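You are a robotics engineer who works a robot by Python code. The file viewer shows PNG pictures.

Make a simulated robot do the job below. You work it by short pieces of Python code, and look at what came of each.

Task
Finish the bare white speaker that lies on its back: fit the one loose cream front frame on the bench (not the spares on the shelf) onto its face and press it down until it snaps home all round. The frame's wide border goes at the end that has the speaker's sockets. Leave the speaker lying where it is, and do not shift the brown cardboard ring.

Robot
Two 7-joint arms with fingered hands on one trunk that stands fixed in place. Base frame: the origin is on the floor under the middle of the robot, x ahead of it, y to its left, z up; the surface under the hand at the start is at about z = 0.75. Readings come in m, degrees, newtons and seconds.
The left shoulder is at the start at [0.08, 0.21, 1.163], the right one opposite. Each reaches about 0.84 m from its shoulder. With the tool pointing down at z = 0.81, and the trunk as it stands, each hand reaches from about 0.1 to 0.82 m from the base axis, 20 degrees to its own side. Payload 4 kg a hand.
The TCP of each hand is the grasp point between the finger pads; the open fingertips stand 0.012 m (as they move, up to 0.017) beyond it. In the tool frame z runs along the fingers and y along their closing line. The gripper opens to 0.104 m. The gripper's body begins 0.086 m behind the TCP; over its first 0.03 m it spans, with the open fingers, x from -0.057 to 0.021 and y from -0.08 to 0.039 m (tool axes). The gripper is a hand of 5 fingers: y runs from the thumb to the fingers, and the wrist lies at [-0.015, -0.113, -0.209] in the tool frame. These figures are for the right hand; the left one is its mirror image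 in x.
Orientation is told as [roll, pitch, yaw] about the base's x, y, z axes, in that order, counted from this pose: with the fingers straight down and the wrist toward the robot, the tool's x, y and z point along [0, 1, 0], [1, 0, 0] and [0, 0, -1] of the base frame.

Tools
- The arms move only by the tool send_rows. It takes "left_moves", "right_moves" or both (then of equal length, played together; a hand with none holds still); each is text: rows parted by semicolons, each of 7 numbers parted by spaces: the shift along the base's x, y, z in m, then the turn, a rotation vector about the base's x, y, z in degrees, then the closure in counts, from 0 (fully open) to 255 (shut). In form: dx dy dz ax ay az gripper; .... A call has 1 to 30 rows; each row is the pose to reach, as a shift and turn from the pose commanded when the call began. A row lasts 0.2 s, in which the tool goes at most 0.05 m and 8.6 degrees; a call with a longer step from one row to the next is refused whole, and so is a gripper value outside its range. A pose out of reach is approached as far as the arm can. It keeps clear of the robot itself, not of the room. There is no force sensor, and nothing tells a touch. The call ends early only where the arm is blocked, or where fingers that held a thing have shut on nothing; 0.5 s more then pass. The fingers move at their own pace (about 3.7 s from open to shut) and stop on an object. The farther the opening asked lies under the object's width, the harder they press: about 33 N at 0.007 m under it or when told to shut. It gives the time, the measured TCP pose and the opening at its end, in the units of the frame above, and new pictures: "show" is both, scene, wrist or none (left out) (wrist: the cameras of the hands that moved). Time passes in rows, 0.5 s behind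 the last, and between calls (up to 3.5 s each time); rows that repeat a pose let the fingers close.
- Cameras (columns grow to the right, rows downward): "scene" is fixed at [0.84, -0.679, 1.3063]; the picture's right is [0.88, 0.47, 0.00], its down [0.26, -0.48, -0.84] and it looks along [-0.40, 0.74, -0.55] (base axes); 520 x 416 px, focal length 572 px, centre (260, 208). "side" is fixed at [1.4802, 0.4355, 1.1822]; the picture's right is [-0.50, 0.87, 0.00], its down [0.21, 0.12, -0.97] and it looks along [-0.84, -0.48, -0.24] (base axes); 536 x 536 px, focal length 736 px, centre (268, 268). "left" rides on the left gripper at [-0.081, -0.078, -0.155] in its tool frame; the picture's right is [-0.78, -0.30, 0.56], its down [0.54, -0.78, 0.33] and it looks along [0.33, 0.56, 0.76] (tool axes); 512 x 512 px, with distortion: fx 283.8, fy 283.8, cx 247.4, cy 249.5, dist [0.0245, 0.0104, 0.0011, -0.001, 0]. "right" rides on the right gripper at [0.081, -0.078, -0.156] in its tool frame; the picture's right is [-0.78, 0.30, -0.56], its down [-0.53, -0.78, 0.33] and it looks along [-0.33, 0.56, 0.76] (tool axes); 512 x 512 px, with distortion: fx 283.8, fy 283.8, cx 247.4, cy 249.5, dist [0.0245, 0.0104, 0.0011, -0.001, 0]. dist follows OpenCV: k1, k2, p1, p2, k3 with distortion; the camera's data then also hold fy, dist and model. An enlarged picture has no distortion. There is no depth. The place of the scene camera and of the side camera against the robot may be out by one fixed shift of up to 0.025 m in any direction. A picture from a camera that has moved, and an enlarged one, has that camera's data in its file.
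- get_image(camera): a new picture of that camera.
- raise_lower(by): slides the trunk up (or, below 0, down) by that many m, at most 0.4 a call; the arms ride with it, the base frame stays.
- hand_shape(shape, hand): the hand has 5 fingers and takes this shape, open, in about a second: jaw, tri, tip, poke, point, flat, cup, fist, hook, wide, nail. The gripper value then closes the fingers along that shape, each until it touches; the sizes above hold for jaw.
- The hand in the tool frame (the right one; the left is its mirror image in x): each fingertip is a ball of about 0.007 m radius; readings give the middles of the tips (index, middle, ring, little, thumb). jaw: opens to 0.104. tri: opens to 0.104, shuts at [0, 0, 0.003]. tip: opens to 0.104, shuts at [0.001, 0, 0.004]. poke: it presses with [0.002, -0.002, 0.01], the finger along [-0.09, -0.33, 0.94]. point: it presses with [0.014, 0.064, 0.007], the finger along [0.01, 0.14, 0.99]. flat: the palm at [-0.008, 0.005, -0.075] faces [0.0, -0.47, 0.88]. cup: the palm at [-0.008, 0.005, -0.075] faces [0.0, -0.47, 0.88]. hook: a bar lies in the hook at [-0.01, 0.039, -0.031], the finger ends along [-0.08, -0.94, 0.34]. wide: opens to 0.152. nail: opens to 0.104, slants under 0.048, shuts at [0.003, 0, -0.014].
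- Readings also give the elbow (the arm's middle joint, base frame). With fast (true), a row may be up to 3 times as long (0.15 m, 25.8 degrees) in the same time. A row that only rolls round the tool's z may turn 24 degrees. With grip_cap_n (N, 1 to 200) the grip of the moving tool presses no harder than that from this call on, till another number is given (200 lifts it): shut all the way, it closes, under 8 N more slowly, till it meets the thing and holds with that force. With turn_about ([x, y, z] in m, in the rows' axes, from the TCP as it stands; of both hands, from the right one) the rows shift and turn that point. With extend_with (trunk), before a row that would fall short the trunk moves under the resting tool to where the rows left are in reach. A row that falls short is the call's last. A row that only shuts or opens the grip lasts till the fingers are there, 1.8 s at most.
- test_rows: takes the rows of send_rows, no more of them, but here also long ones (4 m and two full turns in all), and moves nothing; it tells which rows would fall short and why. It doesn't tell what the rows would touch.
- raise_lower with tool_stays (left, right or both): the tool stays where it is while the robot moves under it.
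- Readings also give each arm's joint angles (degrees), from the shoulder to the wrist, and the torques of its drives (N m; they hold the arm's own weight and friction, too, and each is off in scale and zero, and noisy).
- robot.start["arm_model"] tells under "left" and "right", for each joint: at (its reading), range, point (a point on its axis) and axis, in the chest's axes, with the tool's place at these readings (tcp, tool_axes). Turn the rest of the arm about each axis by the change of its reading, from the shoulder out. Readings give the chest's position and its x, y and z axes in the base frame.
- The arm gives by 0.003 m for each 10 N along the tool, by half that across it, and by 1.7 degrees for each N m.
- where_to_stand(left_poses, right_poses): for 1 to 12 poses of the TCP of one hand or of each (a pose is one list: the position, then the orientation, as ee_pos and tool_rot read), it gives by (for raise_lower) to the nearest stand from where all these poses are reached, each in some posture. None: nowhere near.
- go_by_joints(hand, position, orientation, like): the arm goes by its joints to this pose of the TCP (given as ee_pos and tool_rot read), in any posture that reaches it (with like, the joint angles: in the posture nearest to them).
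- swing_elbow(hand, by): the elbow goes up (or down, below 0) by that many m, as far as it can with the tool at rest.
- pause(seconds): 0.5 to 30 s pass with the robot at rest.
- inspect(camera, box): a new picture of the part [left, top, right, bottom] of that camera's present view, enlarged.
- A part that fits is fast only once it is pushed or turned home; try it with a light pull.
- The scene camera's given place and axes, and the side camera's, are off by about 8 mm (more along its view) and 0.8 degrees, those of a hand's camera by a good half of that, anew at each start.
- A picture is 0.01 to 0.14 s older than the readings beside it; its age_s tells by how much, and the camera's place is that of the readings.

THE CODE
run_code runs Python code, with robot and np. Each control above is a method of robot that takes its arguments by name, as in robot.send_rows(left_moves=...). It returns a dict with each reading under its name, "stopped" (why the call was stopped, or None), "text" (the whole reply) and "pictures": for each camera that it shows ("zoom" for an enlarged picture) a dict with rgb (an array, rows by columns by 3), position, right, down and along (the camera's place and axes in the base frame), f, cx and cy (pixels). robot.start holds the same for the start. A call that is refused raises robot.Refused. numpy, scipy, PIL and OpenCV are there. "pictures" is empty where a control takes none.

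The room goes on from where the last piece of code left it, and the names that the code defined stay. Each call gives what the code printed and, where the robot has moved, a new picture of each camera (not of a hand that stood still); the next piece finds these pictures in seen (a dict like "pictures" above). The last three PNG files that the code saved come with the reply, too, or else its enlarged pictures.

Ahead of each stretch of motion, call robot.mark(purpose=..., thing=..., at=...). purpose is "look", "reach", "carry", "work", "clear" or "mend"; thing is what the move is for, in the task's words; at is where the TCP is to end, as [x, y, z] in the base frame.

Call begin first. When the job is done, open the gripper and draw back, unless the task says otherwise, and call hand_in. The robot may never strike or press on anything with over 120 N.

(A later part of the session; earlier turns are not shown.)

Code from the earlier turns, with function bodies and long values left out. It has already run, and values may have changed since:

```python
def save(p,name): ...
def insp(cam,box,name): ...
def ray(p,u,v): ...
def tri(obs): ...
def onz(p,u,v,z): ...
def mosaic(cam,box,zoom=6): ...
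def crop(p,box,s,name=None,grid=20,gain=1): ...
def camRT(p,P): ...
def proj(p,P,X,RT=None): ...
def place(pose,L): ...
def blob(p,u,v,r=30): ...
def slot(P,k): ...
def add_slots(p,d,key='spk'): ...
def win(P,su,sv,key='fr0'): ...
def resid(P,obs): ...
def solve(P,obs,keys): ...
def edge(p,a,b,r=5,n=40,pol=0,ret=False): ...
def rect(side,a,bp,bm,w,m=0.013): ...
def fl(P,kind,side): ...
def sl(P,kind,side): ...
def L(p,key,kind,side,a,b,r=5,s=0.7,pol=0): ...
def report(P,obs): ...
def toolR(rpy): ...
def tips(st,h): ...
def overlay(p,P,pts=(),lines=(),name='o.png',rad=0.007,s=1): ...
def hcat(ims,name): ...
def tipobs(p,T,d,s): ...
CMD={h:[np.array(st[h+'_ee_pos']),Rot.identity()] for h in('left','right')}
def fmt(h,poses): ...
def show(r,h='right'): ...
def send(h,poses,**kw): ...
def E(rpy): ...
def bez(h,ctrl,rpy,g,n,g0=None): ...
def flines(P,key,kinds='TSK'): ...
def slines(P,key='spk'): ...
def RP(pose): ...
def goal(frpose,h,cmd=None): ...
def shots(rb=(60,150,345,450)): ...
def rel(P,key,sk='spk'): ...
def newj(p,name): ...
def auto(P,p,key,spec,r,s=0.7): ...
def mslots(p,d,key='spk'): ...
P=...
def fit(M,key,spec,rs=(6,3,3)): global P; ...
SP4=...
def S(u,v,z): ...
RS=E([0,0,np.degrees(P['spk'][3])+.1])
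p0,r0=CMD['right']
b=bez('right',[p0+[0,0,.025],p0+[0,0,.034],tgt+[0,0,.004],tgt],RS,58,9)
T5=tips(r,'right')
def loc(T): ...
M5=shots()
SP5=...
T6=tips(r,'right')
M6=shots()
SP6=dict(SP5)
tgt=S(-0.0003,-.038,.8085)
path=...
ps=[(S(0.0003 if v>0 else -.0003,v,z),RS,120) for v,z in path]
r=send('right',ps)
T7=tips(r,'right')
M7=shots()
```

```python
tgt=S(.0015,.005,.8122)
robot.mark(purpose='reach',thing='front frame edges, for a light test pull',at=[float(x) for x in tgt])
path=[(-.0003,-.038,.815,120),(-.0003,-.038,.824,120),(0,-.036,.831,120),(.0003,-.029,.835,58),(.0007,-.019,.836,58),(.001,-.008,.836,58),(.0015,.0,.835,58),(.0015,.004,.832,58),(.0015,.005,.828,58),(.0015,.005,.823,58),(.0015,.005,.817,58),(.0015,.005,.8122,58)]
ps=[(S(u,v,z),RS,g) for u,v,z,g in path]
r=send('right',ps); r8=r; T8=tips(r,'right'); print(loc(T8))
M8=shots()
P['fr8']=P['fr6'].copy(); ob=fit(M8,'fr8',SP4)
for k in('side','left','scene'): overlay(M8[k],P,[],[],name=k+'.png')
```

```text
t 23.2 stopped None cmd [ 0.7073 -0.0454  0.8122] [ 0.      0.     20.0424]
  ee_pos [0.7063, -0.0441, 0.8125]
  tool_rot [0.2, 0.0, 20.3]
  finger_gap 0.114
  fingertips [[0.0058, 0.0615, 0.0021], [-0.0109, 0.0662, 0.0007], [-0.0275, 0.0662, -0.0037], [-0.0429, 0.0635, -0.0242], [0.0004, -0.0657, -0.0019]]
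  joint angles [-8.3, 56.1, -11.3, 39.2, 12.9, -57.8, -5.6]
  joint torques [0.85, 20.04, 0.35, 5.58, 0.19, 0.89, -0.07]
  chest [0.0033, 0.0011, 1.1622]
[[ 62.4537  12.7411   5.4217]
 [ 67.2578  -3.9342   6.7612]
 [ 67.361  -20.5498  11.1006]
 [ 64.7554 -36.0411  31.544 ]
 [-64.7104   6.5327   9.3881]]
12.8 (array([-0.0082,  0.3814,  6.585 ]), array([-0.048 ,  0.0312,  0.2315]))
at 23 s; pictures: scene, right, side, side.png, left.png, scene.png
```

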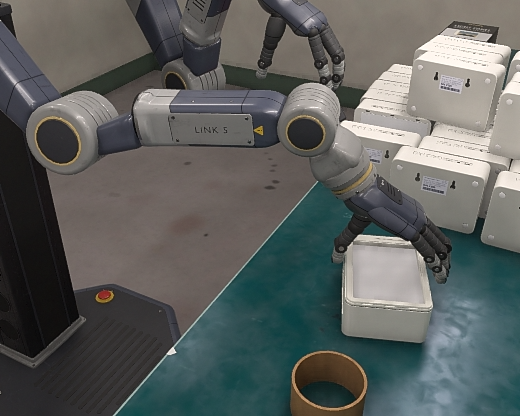

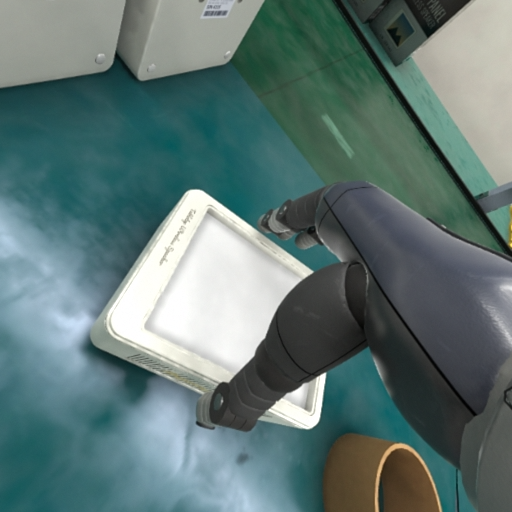

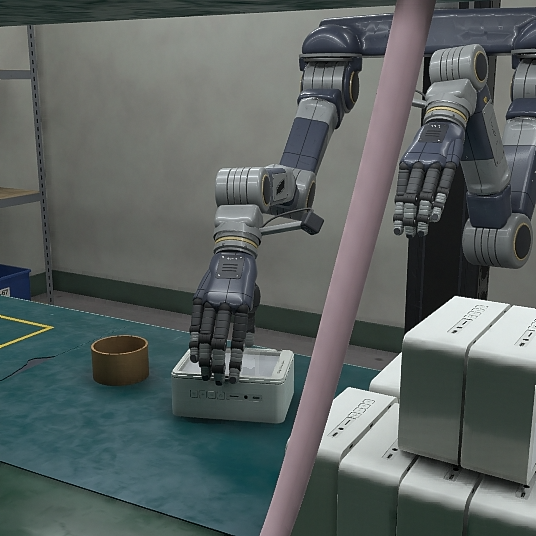

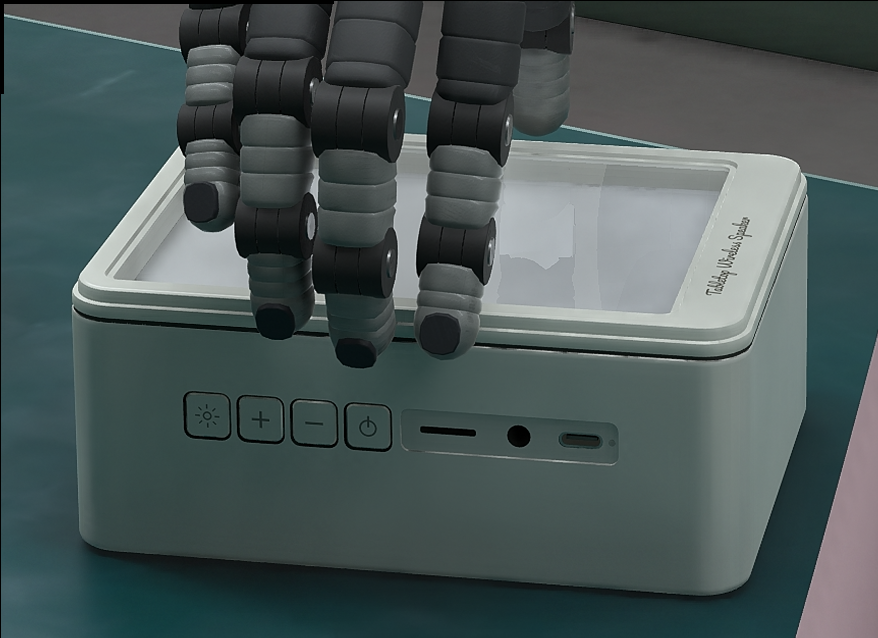

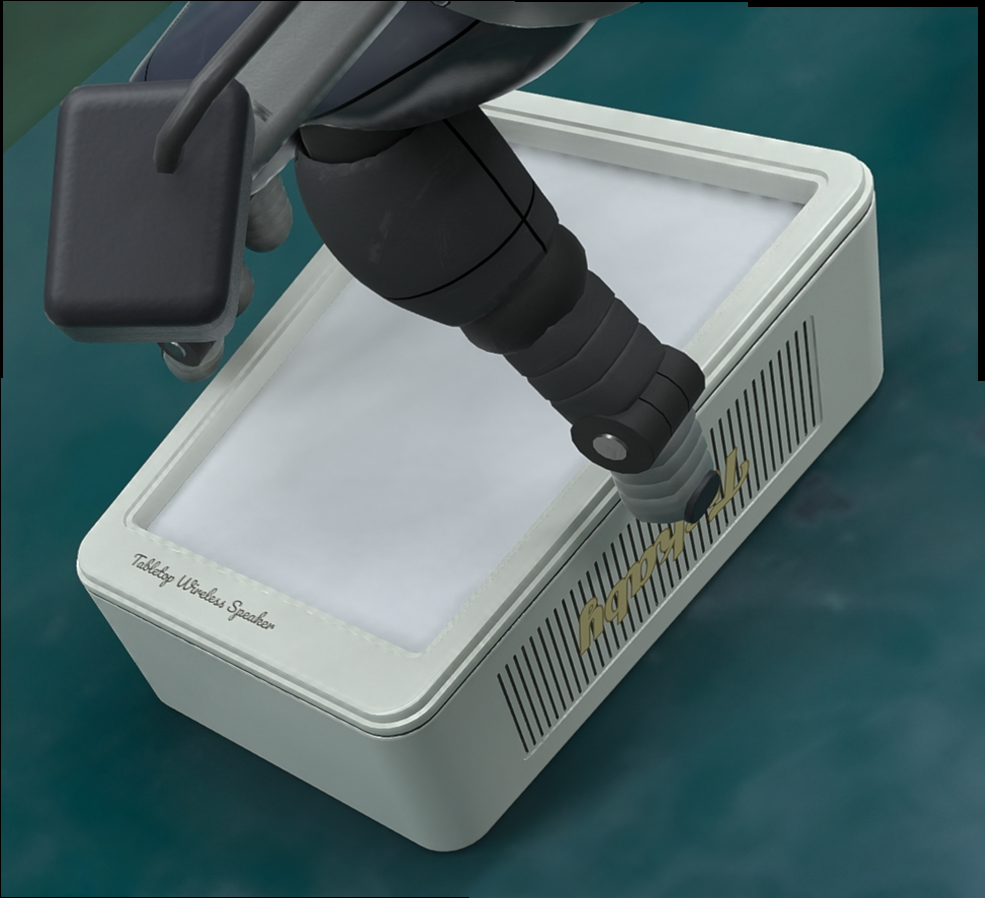

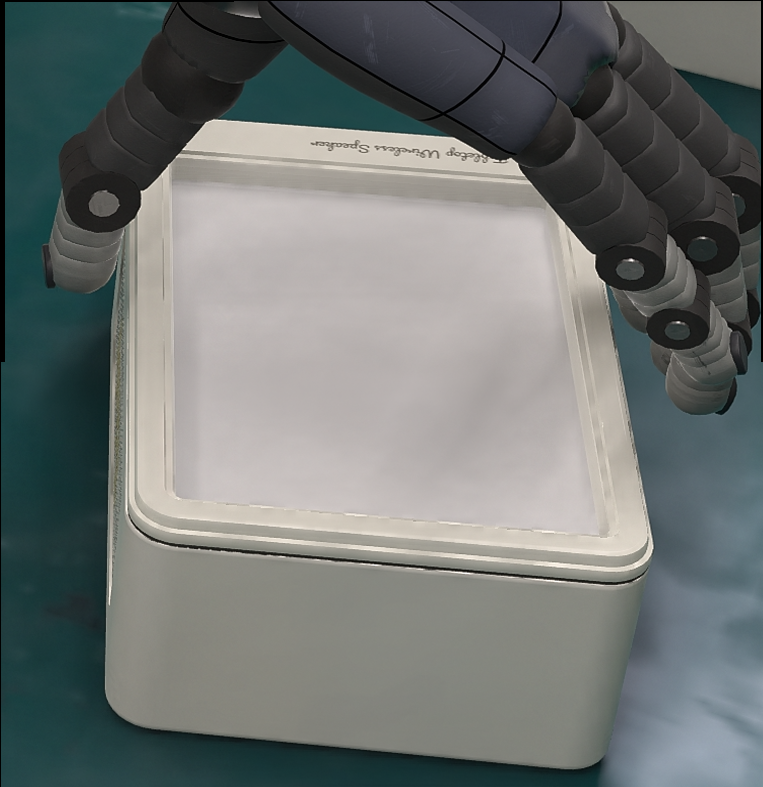

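```python
tgt=S(.0018,.005,.8135)
robot.mark(purpose='work',thing='light test pull on the front frame',at=[float(x) for x in tgt])
ps=[(S(.0018,.005,.8115),RS,66),(S(.0018,.005,.8115),RS,255),(S(.0018,.005,.8125),RS,255),(tgt,RS,255)]
r=send('right',ps,grip_cap_n=5); r9=r; T9=tips(r,'right'); print(loc(T9))
M9=shots()
P['fr9']=P['fr8'].copy(); ob=fit(M9,'fr9',SP4)
for k in('side','left','scene'): overlay(M9[k],P,[],[],name=k+'.png',s=1.5)
```

```text
t 24.9 stopped None cmd [ 0.7076 -0.0453  0.8135] [ 0.      0.     20.0424]
  ee_pos [0.7069, -0.0443, 0.8142]
  tool_rot [0.2, 0.1, 20.3]
  finger_gap 0.1023
  fingertips [[0.0057, 0.0578, 0.0025], [-0.011, 0.0581, 0.003], [-0.0278, 0.0572, 0.0002], [-0.0426, 0.0501, -0.0154], [0.0001, -0.0614, 0.0018]]
  joint angles [-8.3, 56.4, -11.3, 39.0, 12.9, -58.0, -5.6]
  joint torques [0.93, 19.35, 0.28, 4.71, 0.18, 0.34, -0.06]
  chest [0.0035, 0.0012, 1.1622]
[[ 59.2457  12.2266   6.62  ]
 [ 59.649   -4.4693   6.0586]
 [ 58.8584 -21.2847   8.7987]
 [ 51.8767 -36.1854  24.3562]
 [-59.9158   5.8801   7.4947]]
13.2 (array([-0.369 ,  0.3859,  6.8345]), array([-0.0475, -0.3183,  0.2363]))
at 25 s; pictures: scene, right, side, side.png, left.png, scene.png
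```

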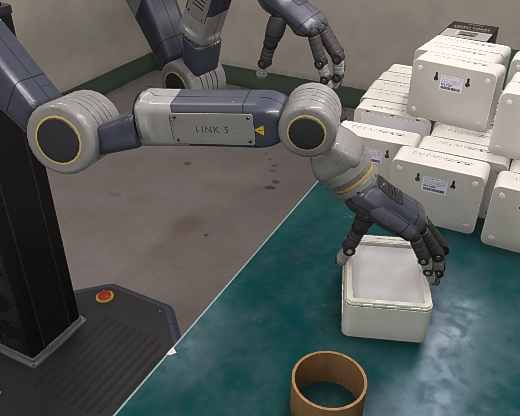

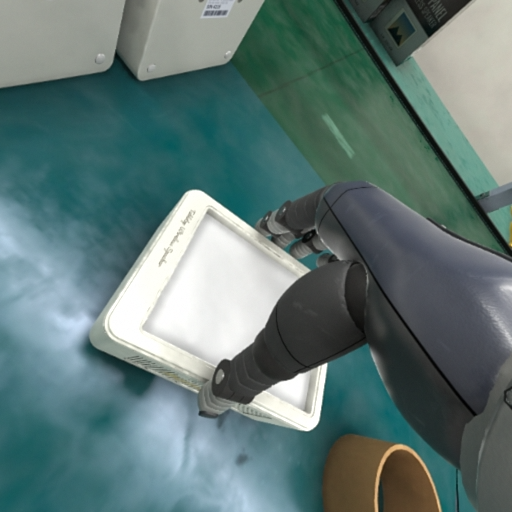

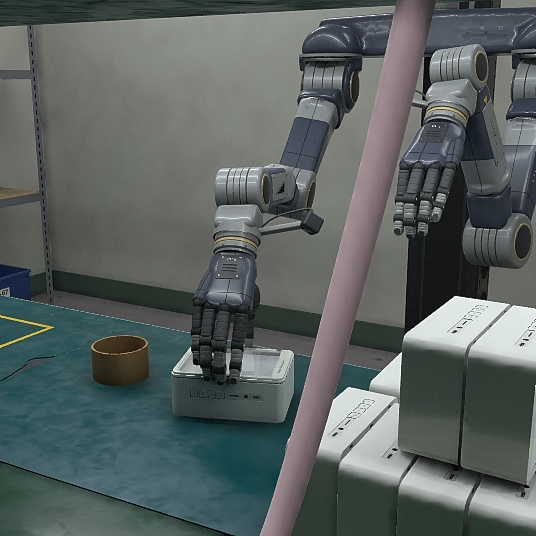

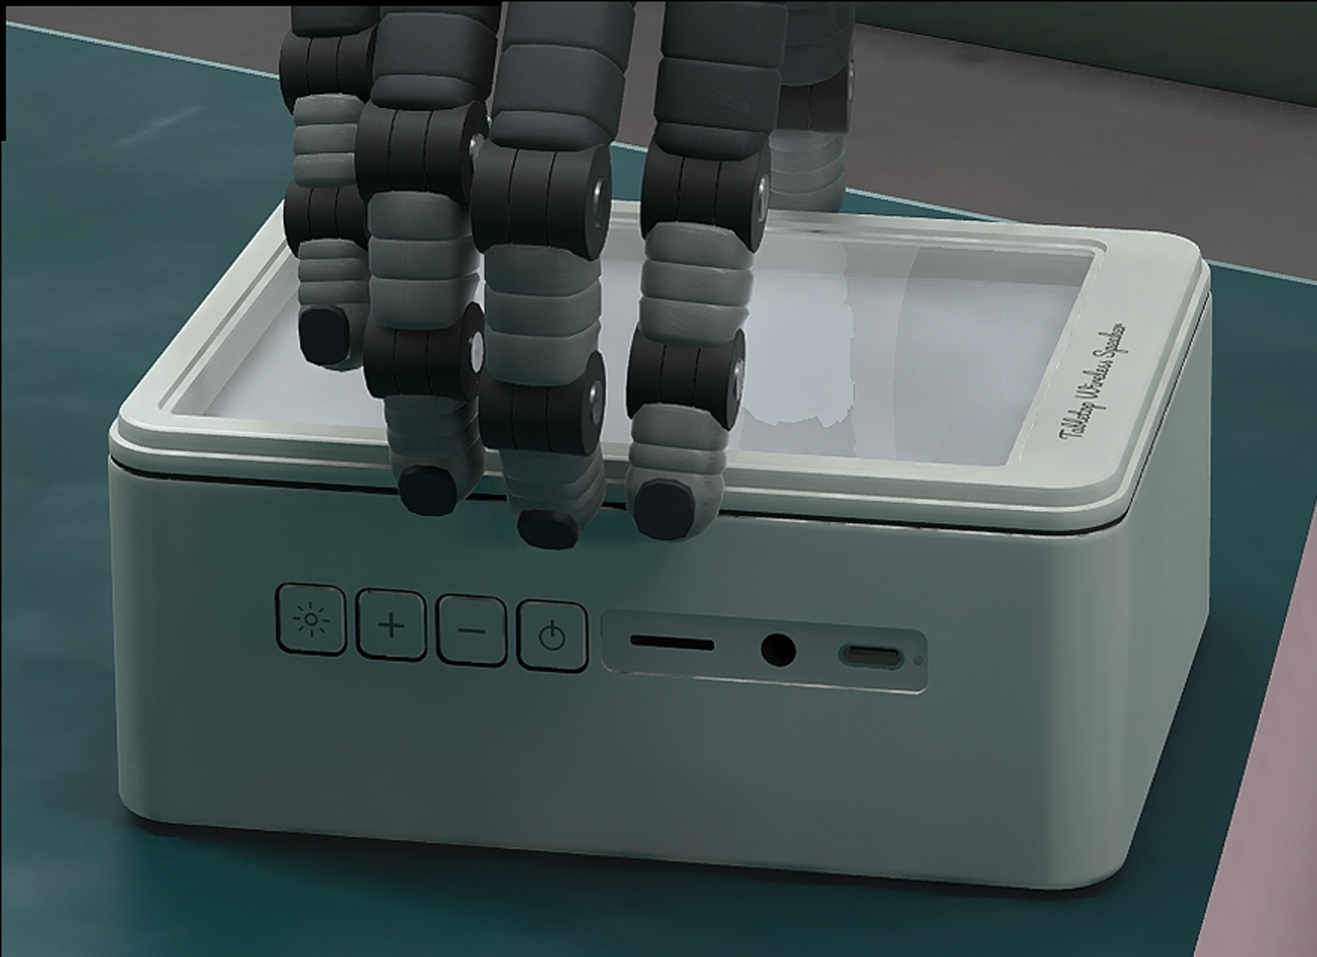

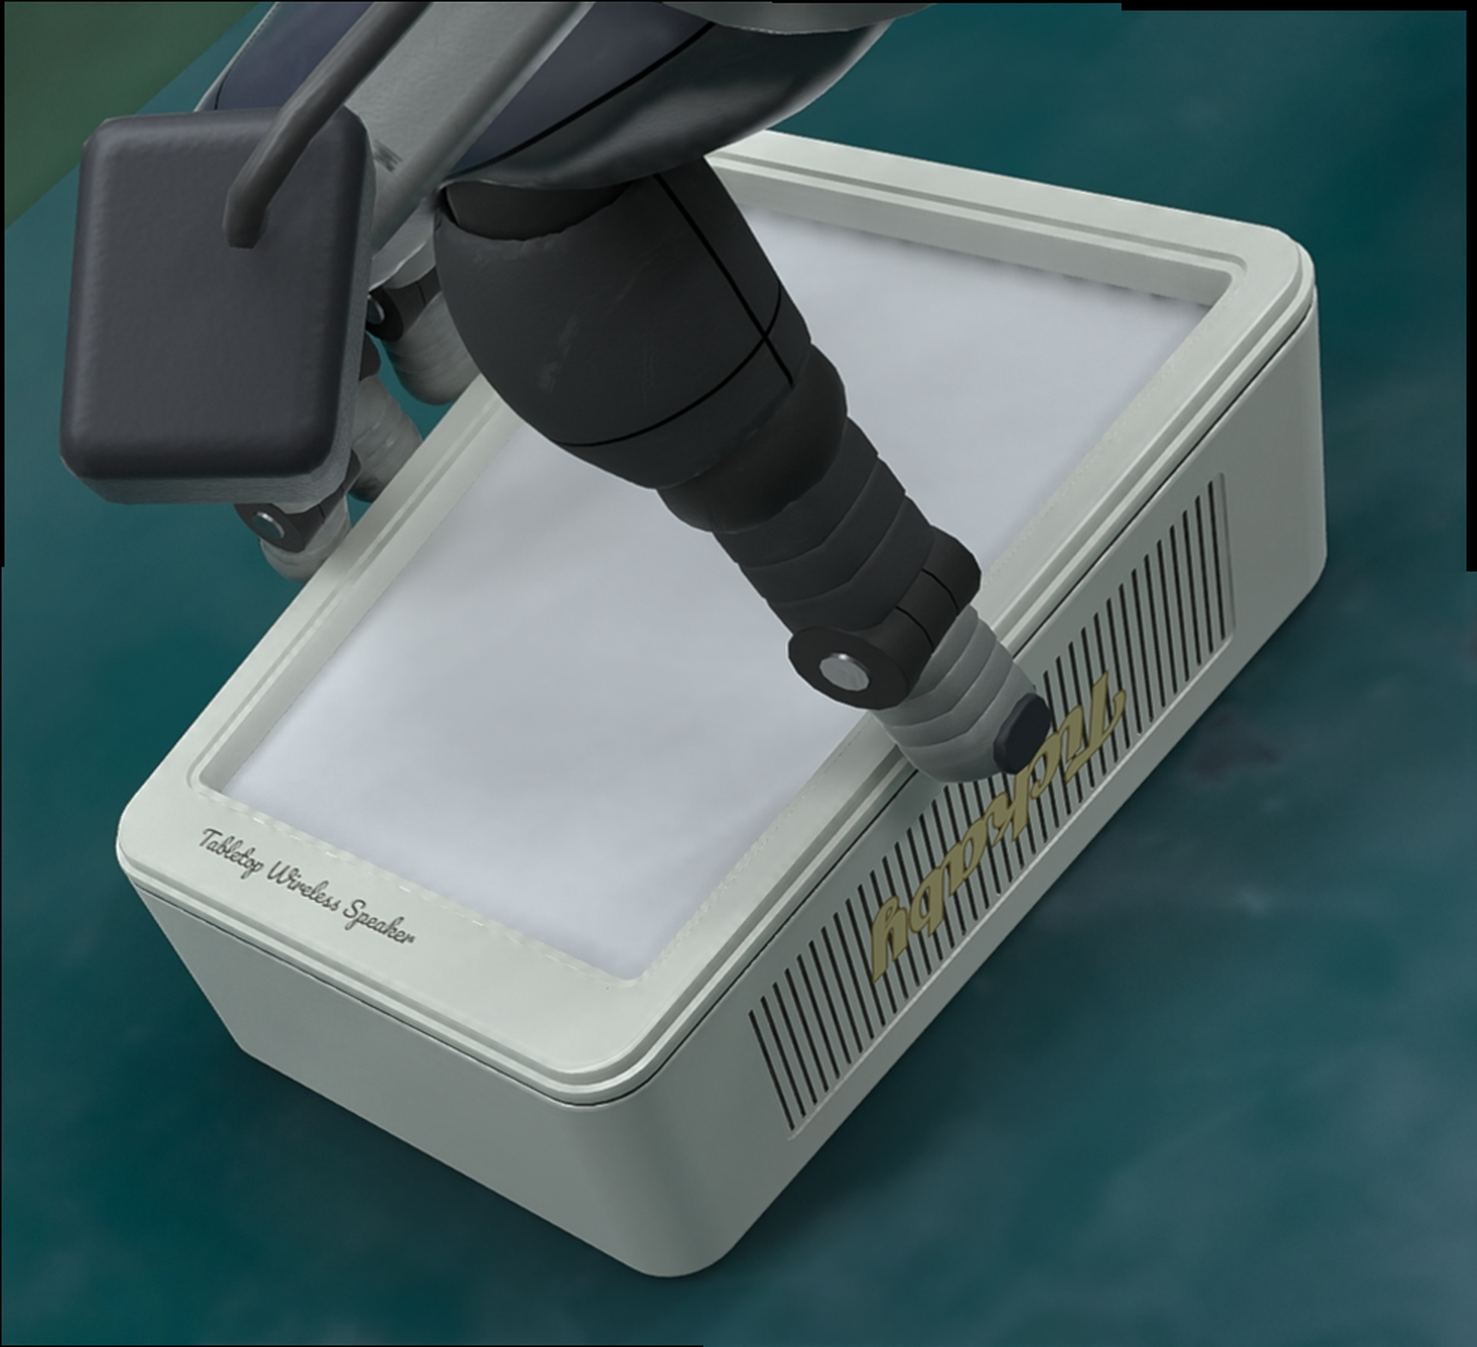

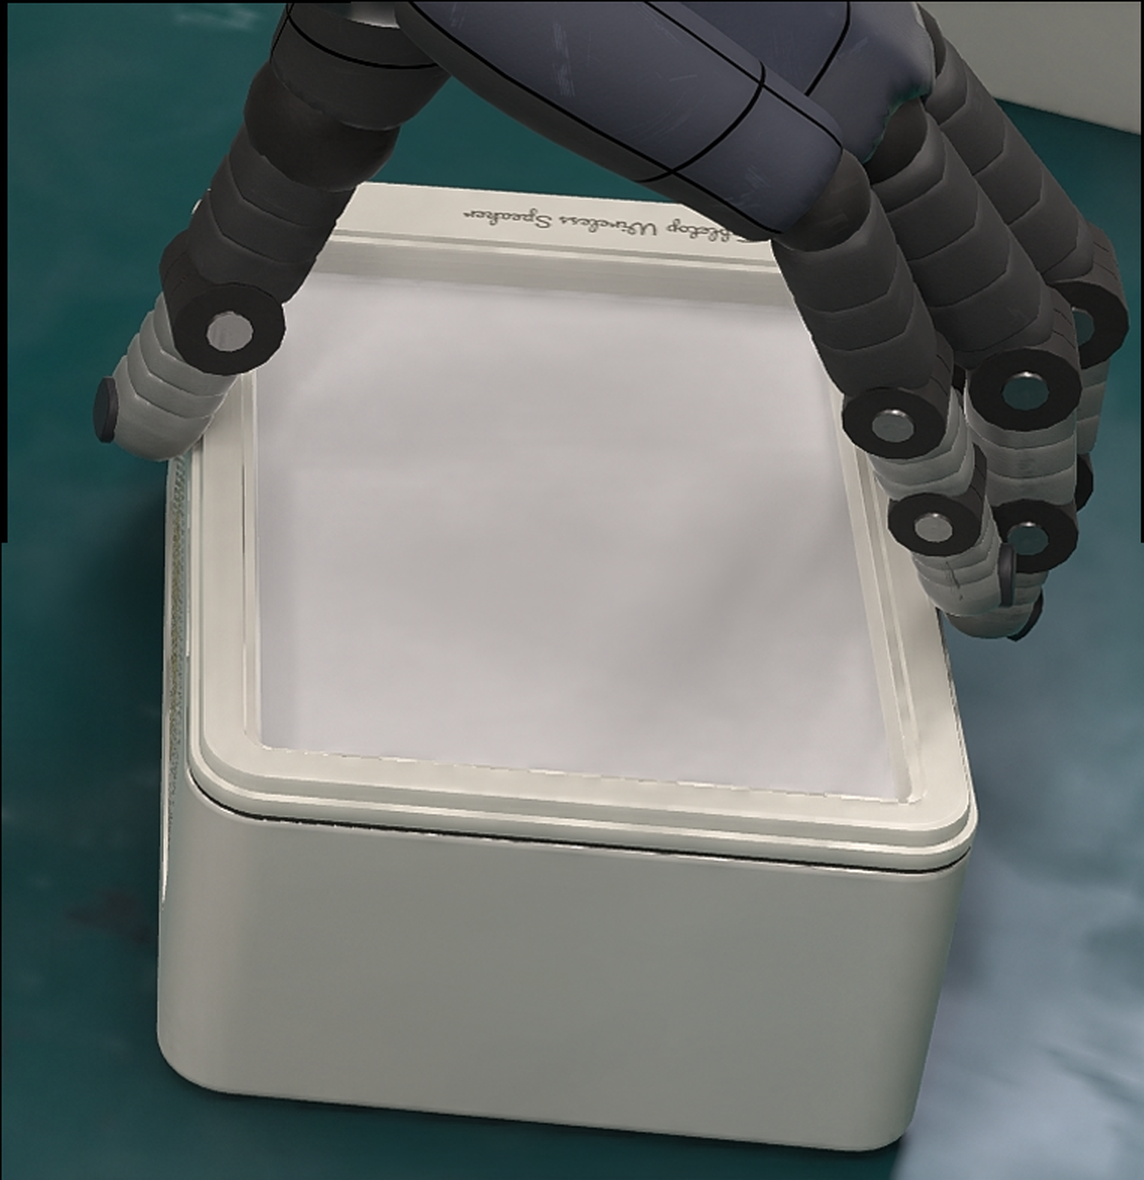

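```python
end=np.array([.60,-.18,.95])
robot.mark(purpose='clear',thing='speaker with its front frame',at=[float(x) for x in end])
p1=S(.0018,.005,.8115); keep=CMD['right']
CMD['right']=[p1,RS]; b=bez('right',[p1+[0,0,.09],end],[0,0,8],0,9,g0=45); CMD['right']=keep
r=send('right',[(p1,RS,255),(p1,RS,50)]+b)
MF={'scene':mosaic('scene',[250,228,445,416]),'side':mosaic('side',[50,315,305,430]),'left':mosaic('left',[295,60,460,210])}
SPF={'side':[('B','u+',0,1),('S','u+',0,1,3),('T','u-',0,1),('T','v-',0,1),('I','u+',.1,1)],
 'scene':[('B','v-',0,1),('T','v+',0.3,1),('S','u+',0,1),('J','v+',0.3,.9)],
 'left':[('T','u+',0,1),('T','v-',0,1),('B','v+',0,1,3),('B','u-',0,1,3)]}
P['frF']=P['fr8'].copy(); ob=fit(MF,'frF',SPF)
for k in MF: save(MF[k],k+'.png')
```

```text
t 28.5 stopped None cmd [ 0.6  -0.18  0.95] [0. 0. 8.]
  ee_pos [0.5981, -0.1799, 0.9507]
  tool_rot [0.0, -0.1, 8.1]
  finger_gap 0.1517
  fingertips [[0.0056, 0.0817, -0.0141], [-0.0103, 0.0834, -0.012], [-0.0272, 0.0829, -0.0178], [-0.0463, 0.0776, -0.0381], [-0.0004, -0.0829, -0.0158]]
  joint angles [6.9, 46.1, -9.9, 87.9, 10.5, -95.9, -0.9]
  joint torques [1.44, 16.67, 0.27, 3.98, 0.09, 0.77, -0.13]
  chest [0.0028, 0.0006, 1.1625]
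12.8 (array([-0.0365,  0.3891,  6.5907]), array([-0.0469,  0.0517,  0.2387]))
at 28 s; pictures: scene, right, side, scene.png, side.png, left.png
```

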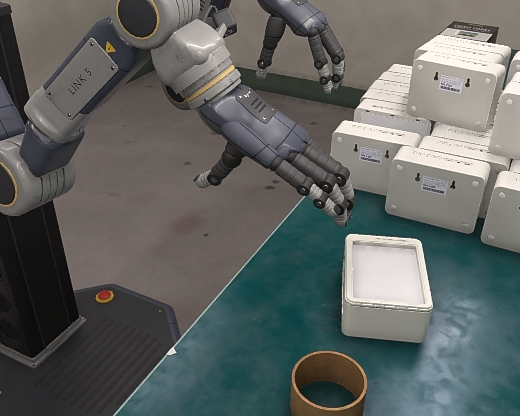

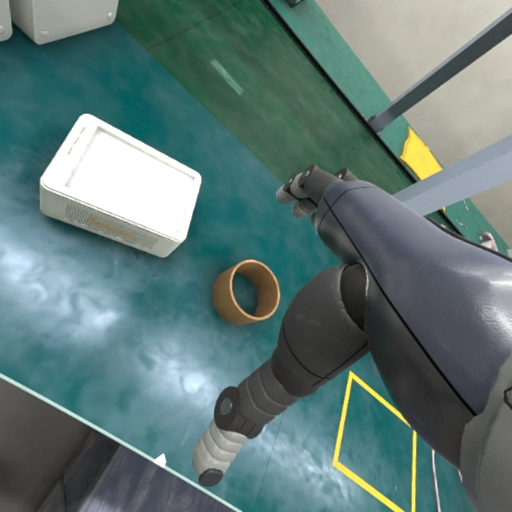

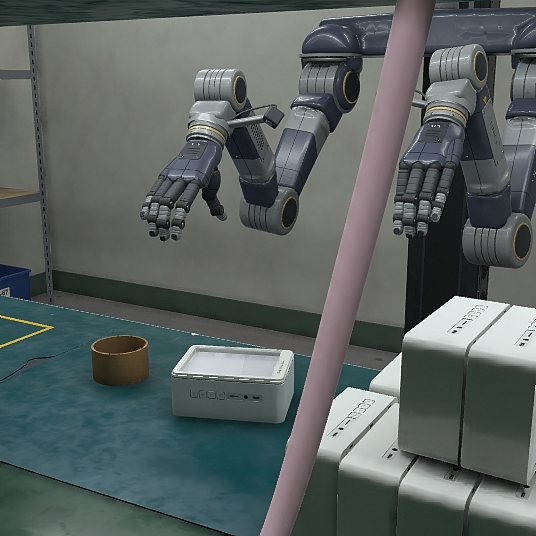

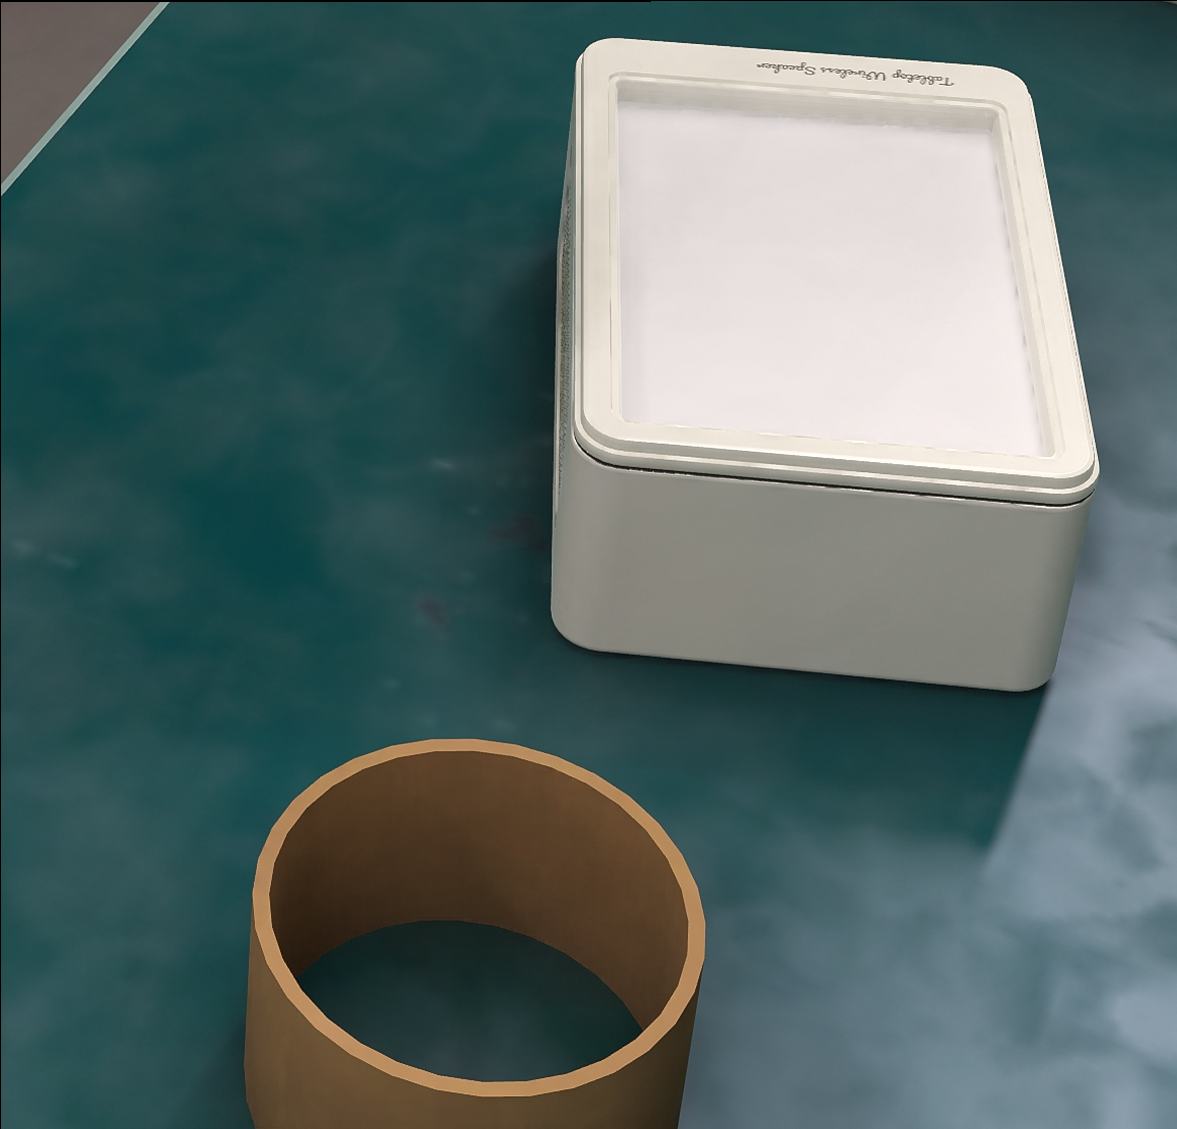

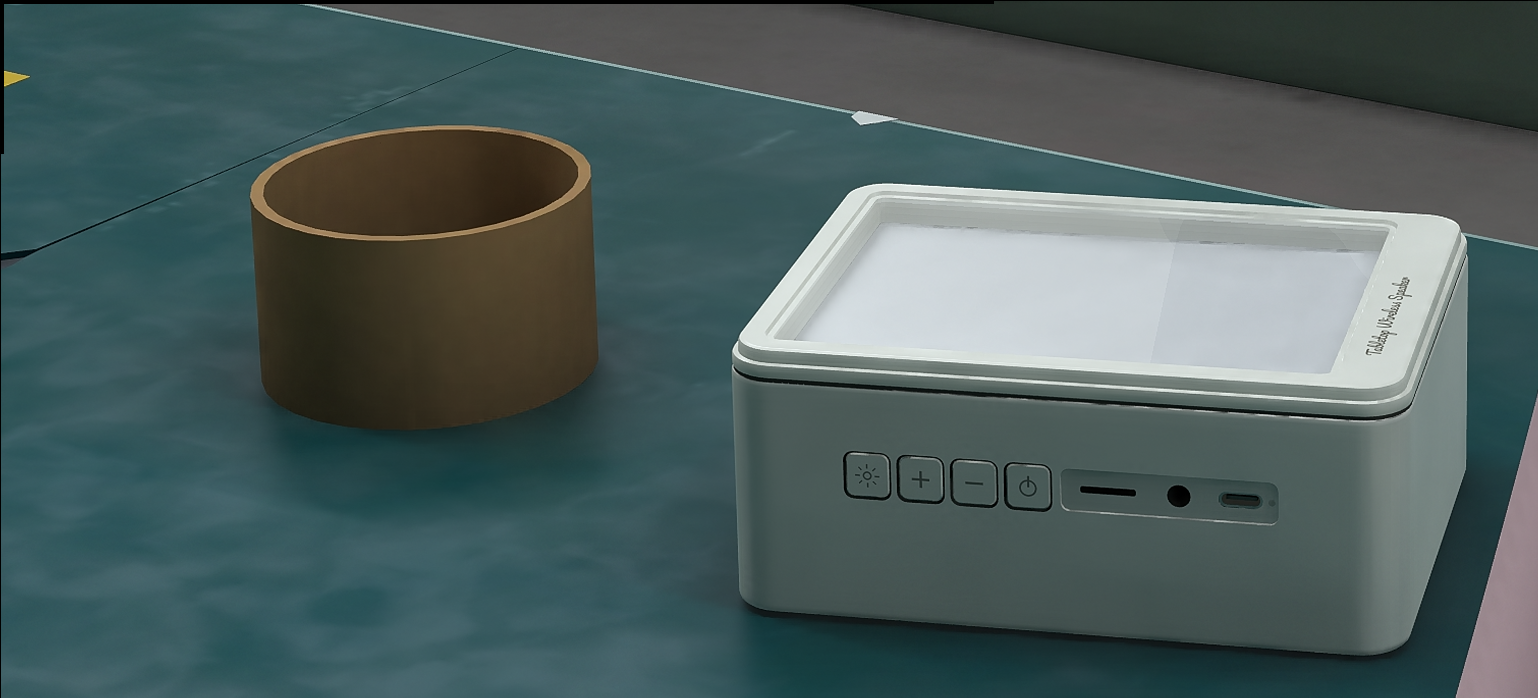

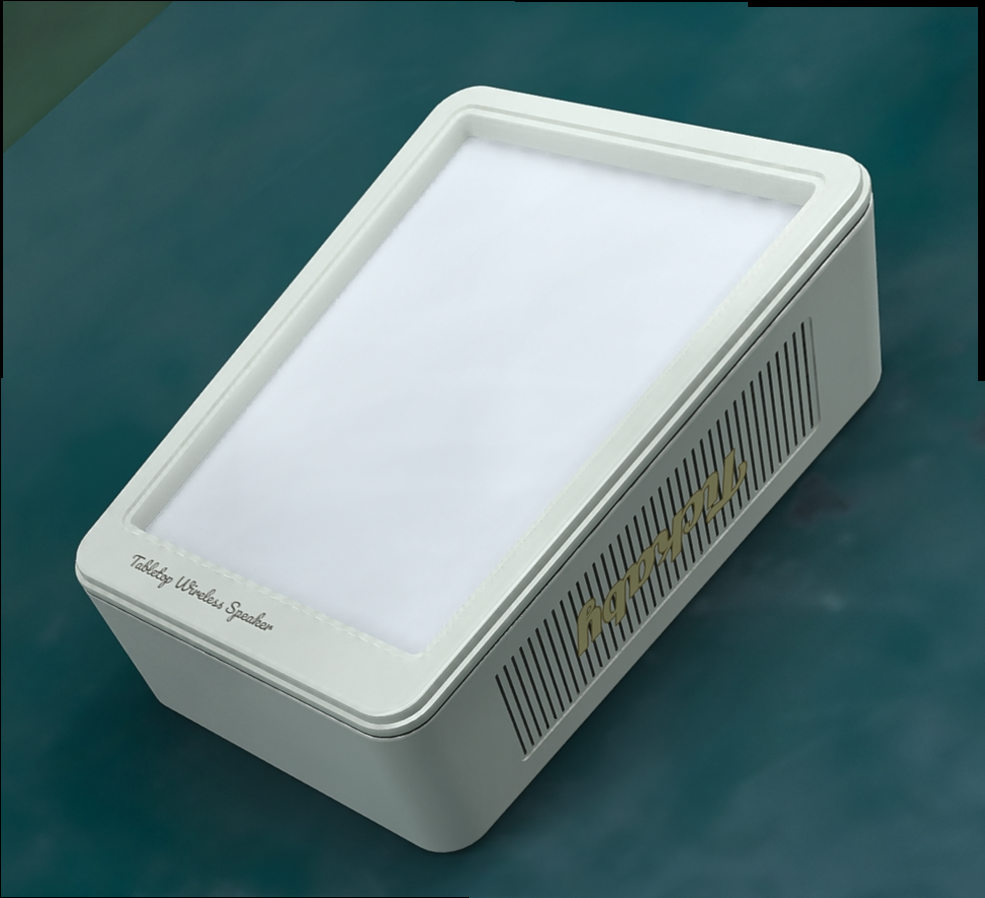

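Request:
hand_in()

```text
Handed in.
```

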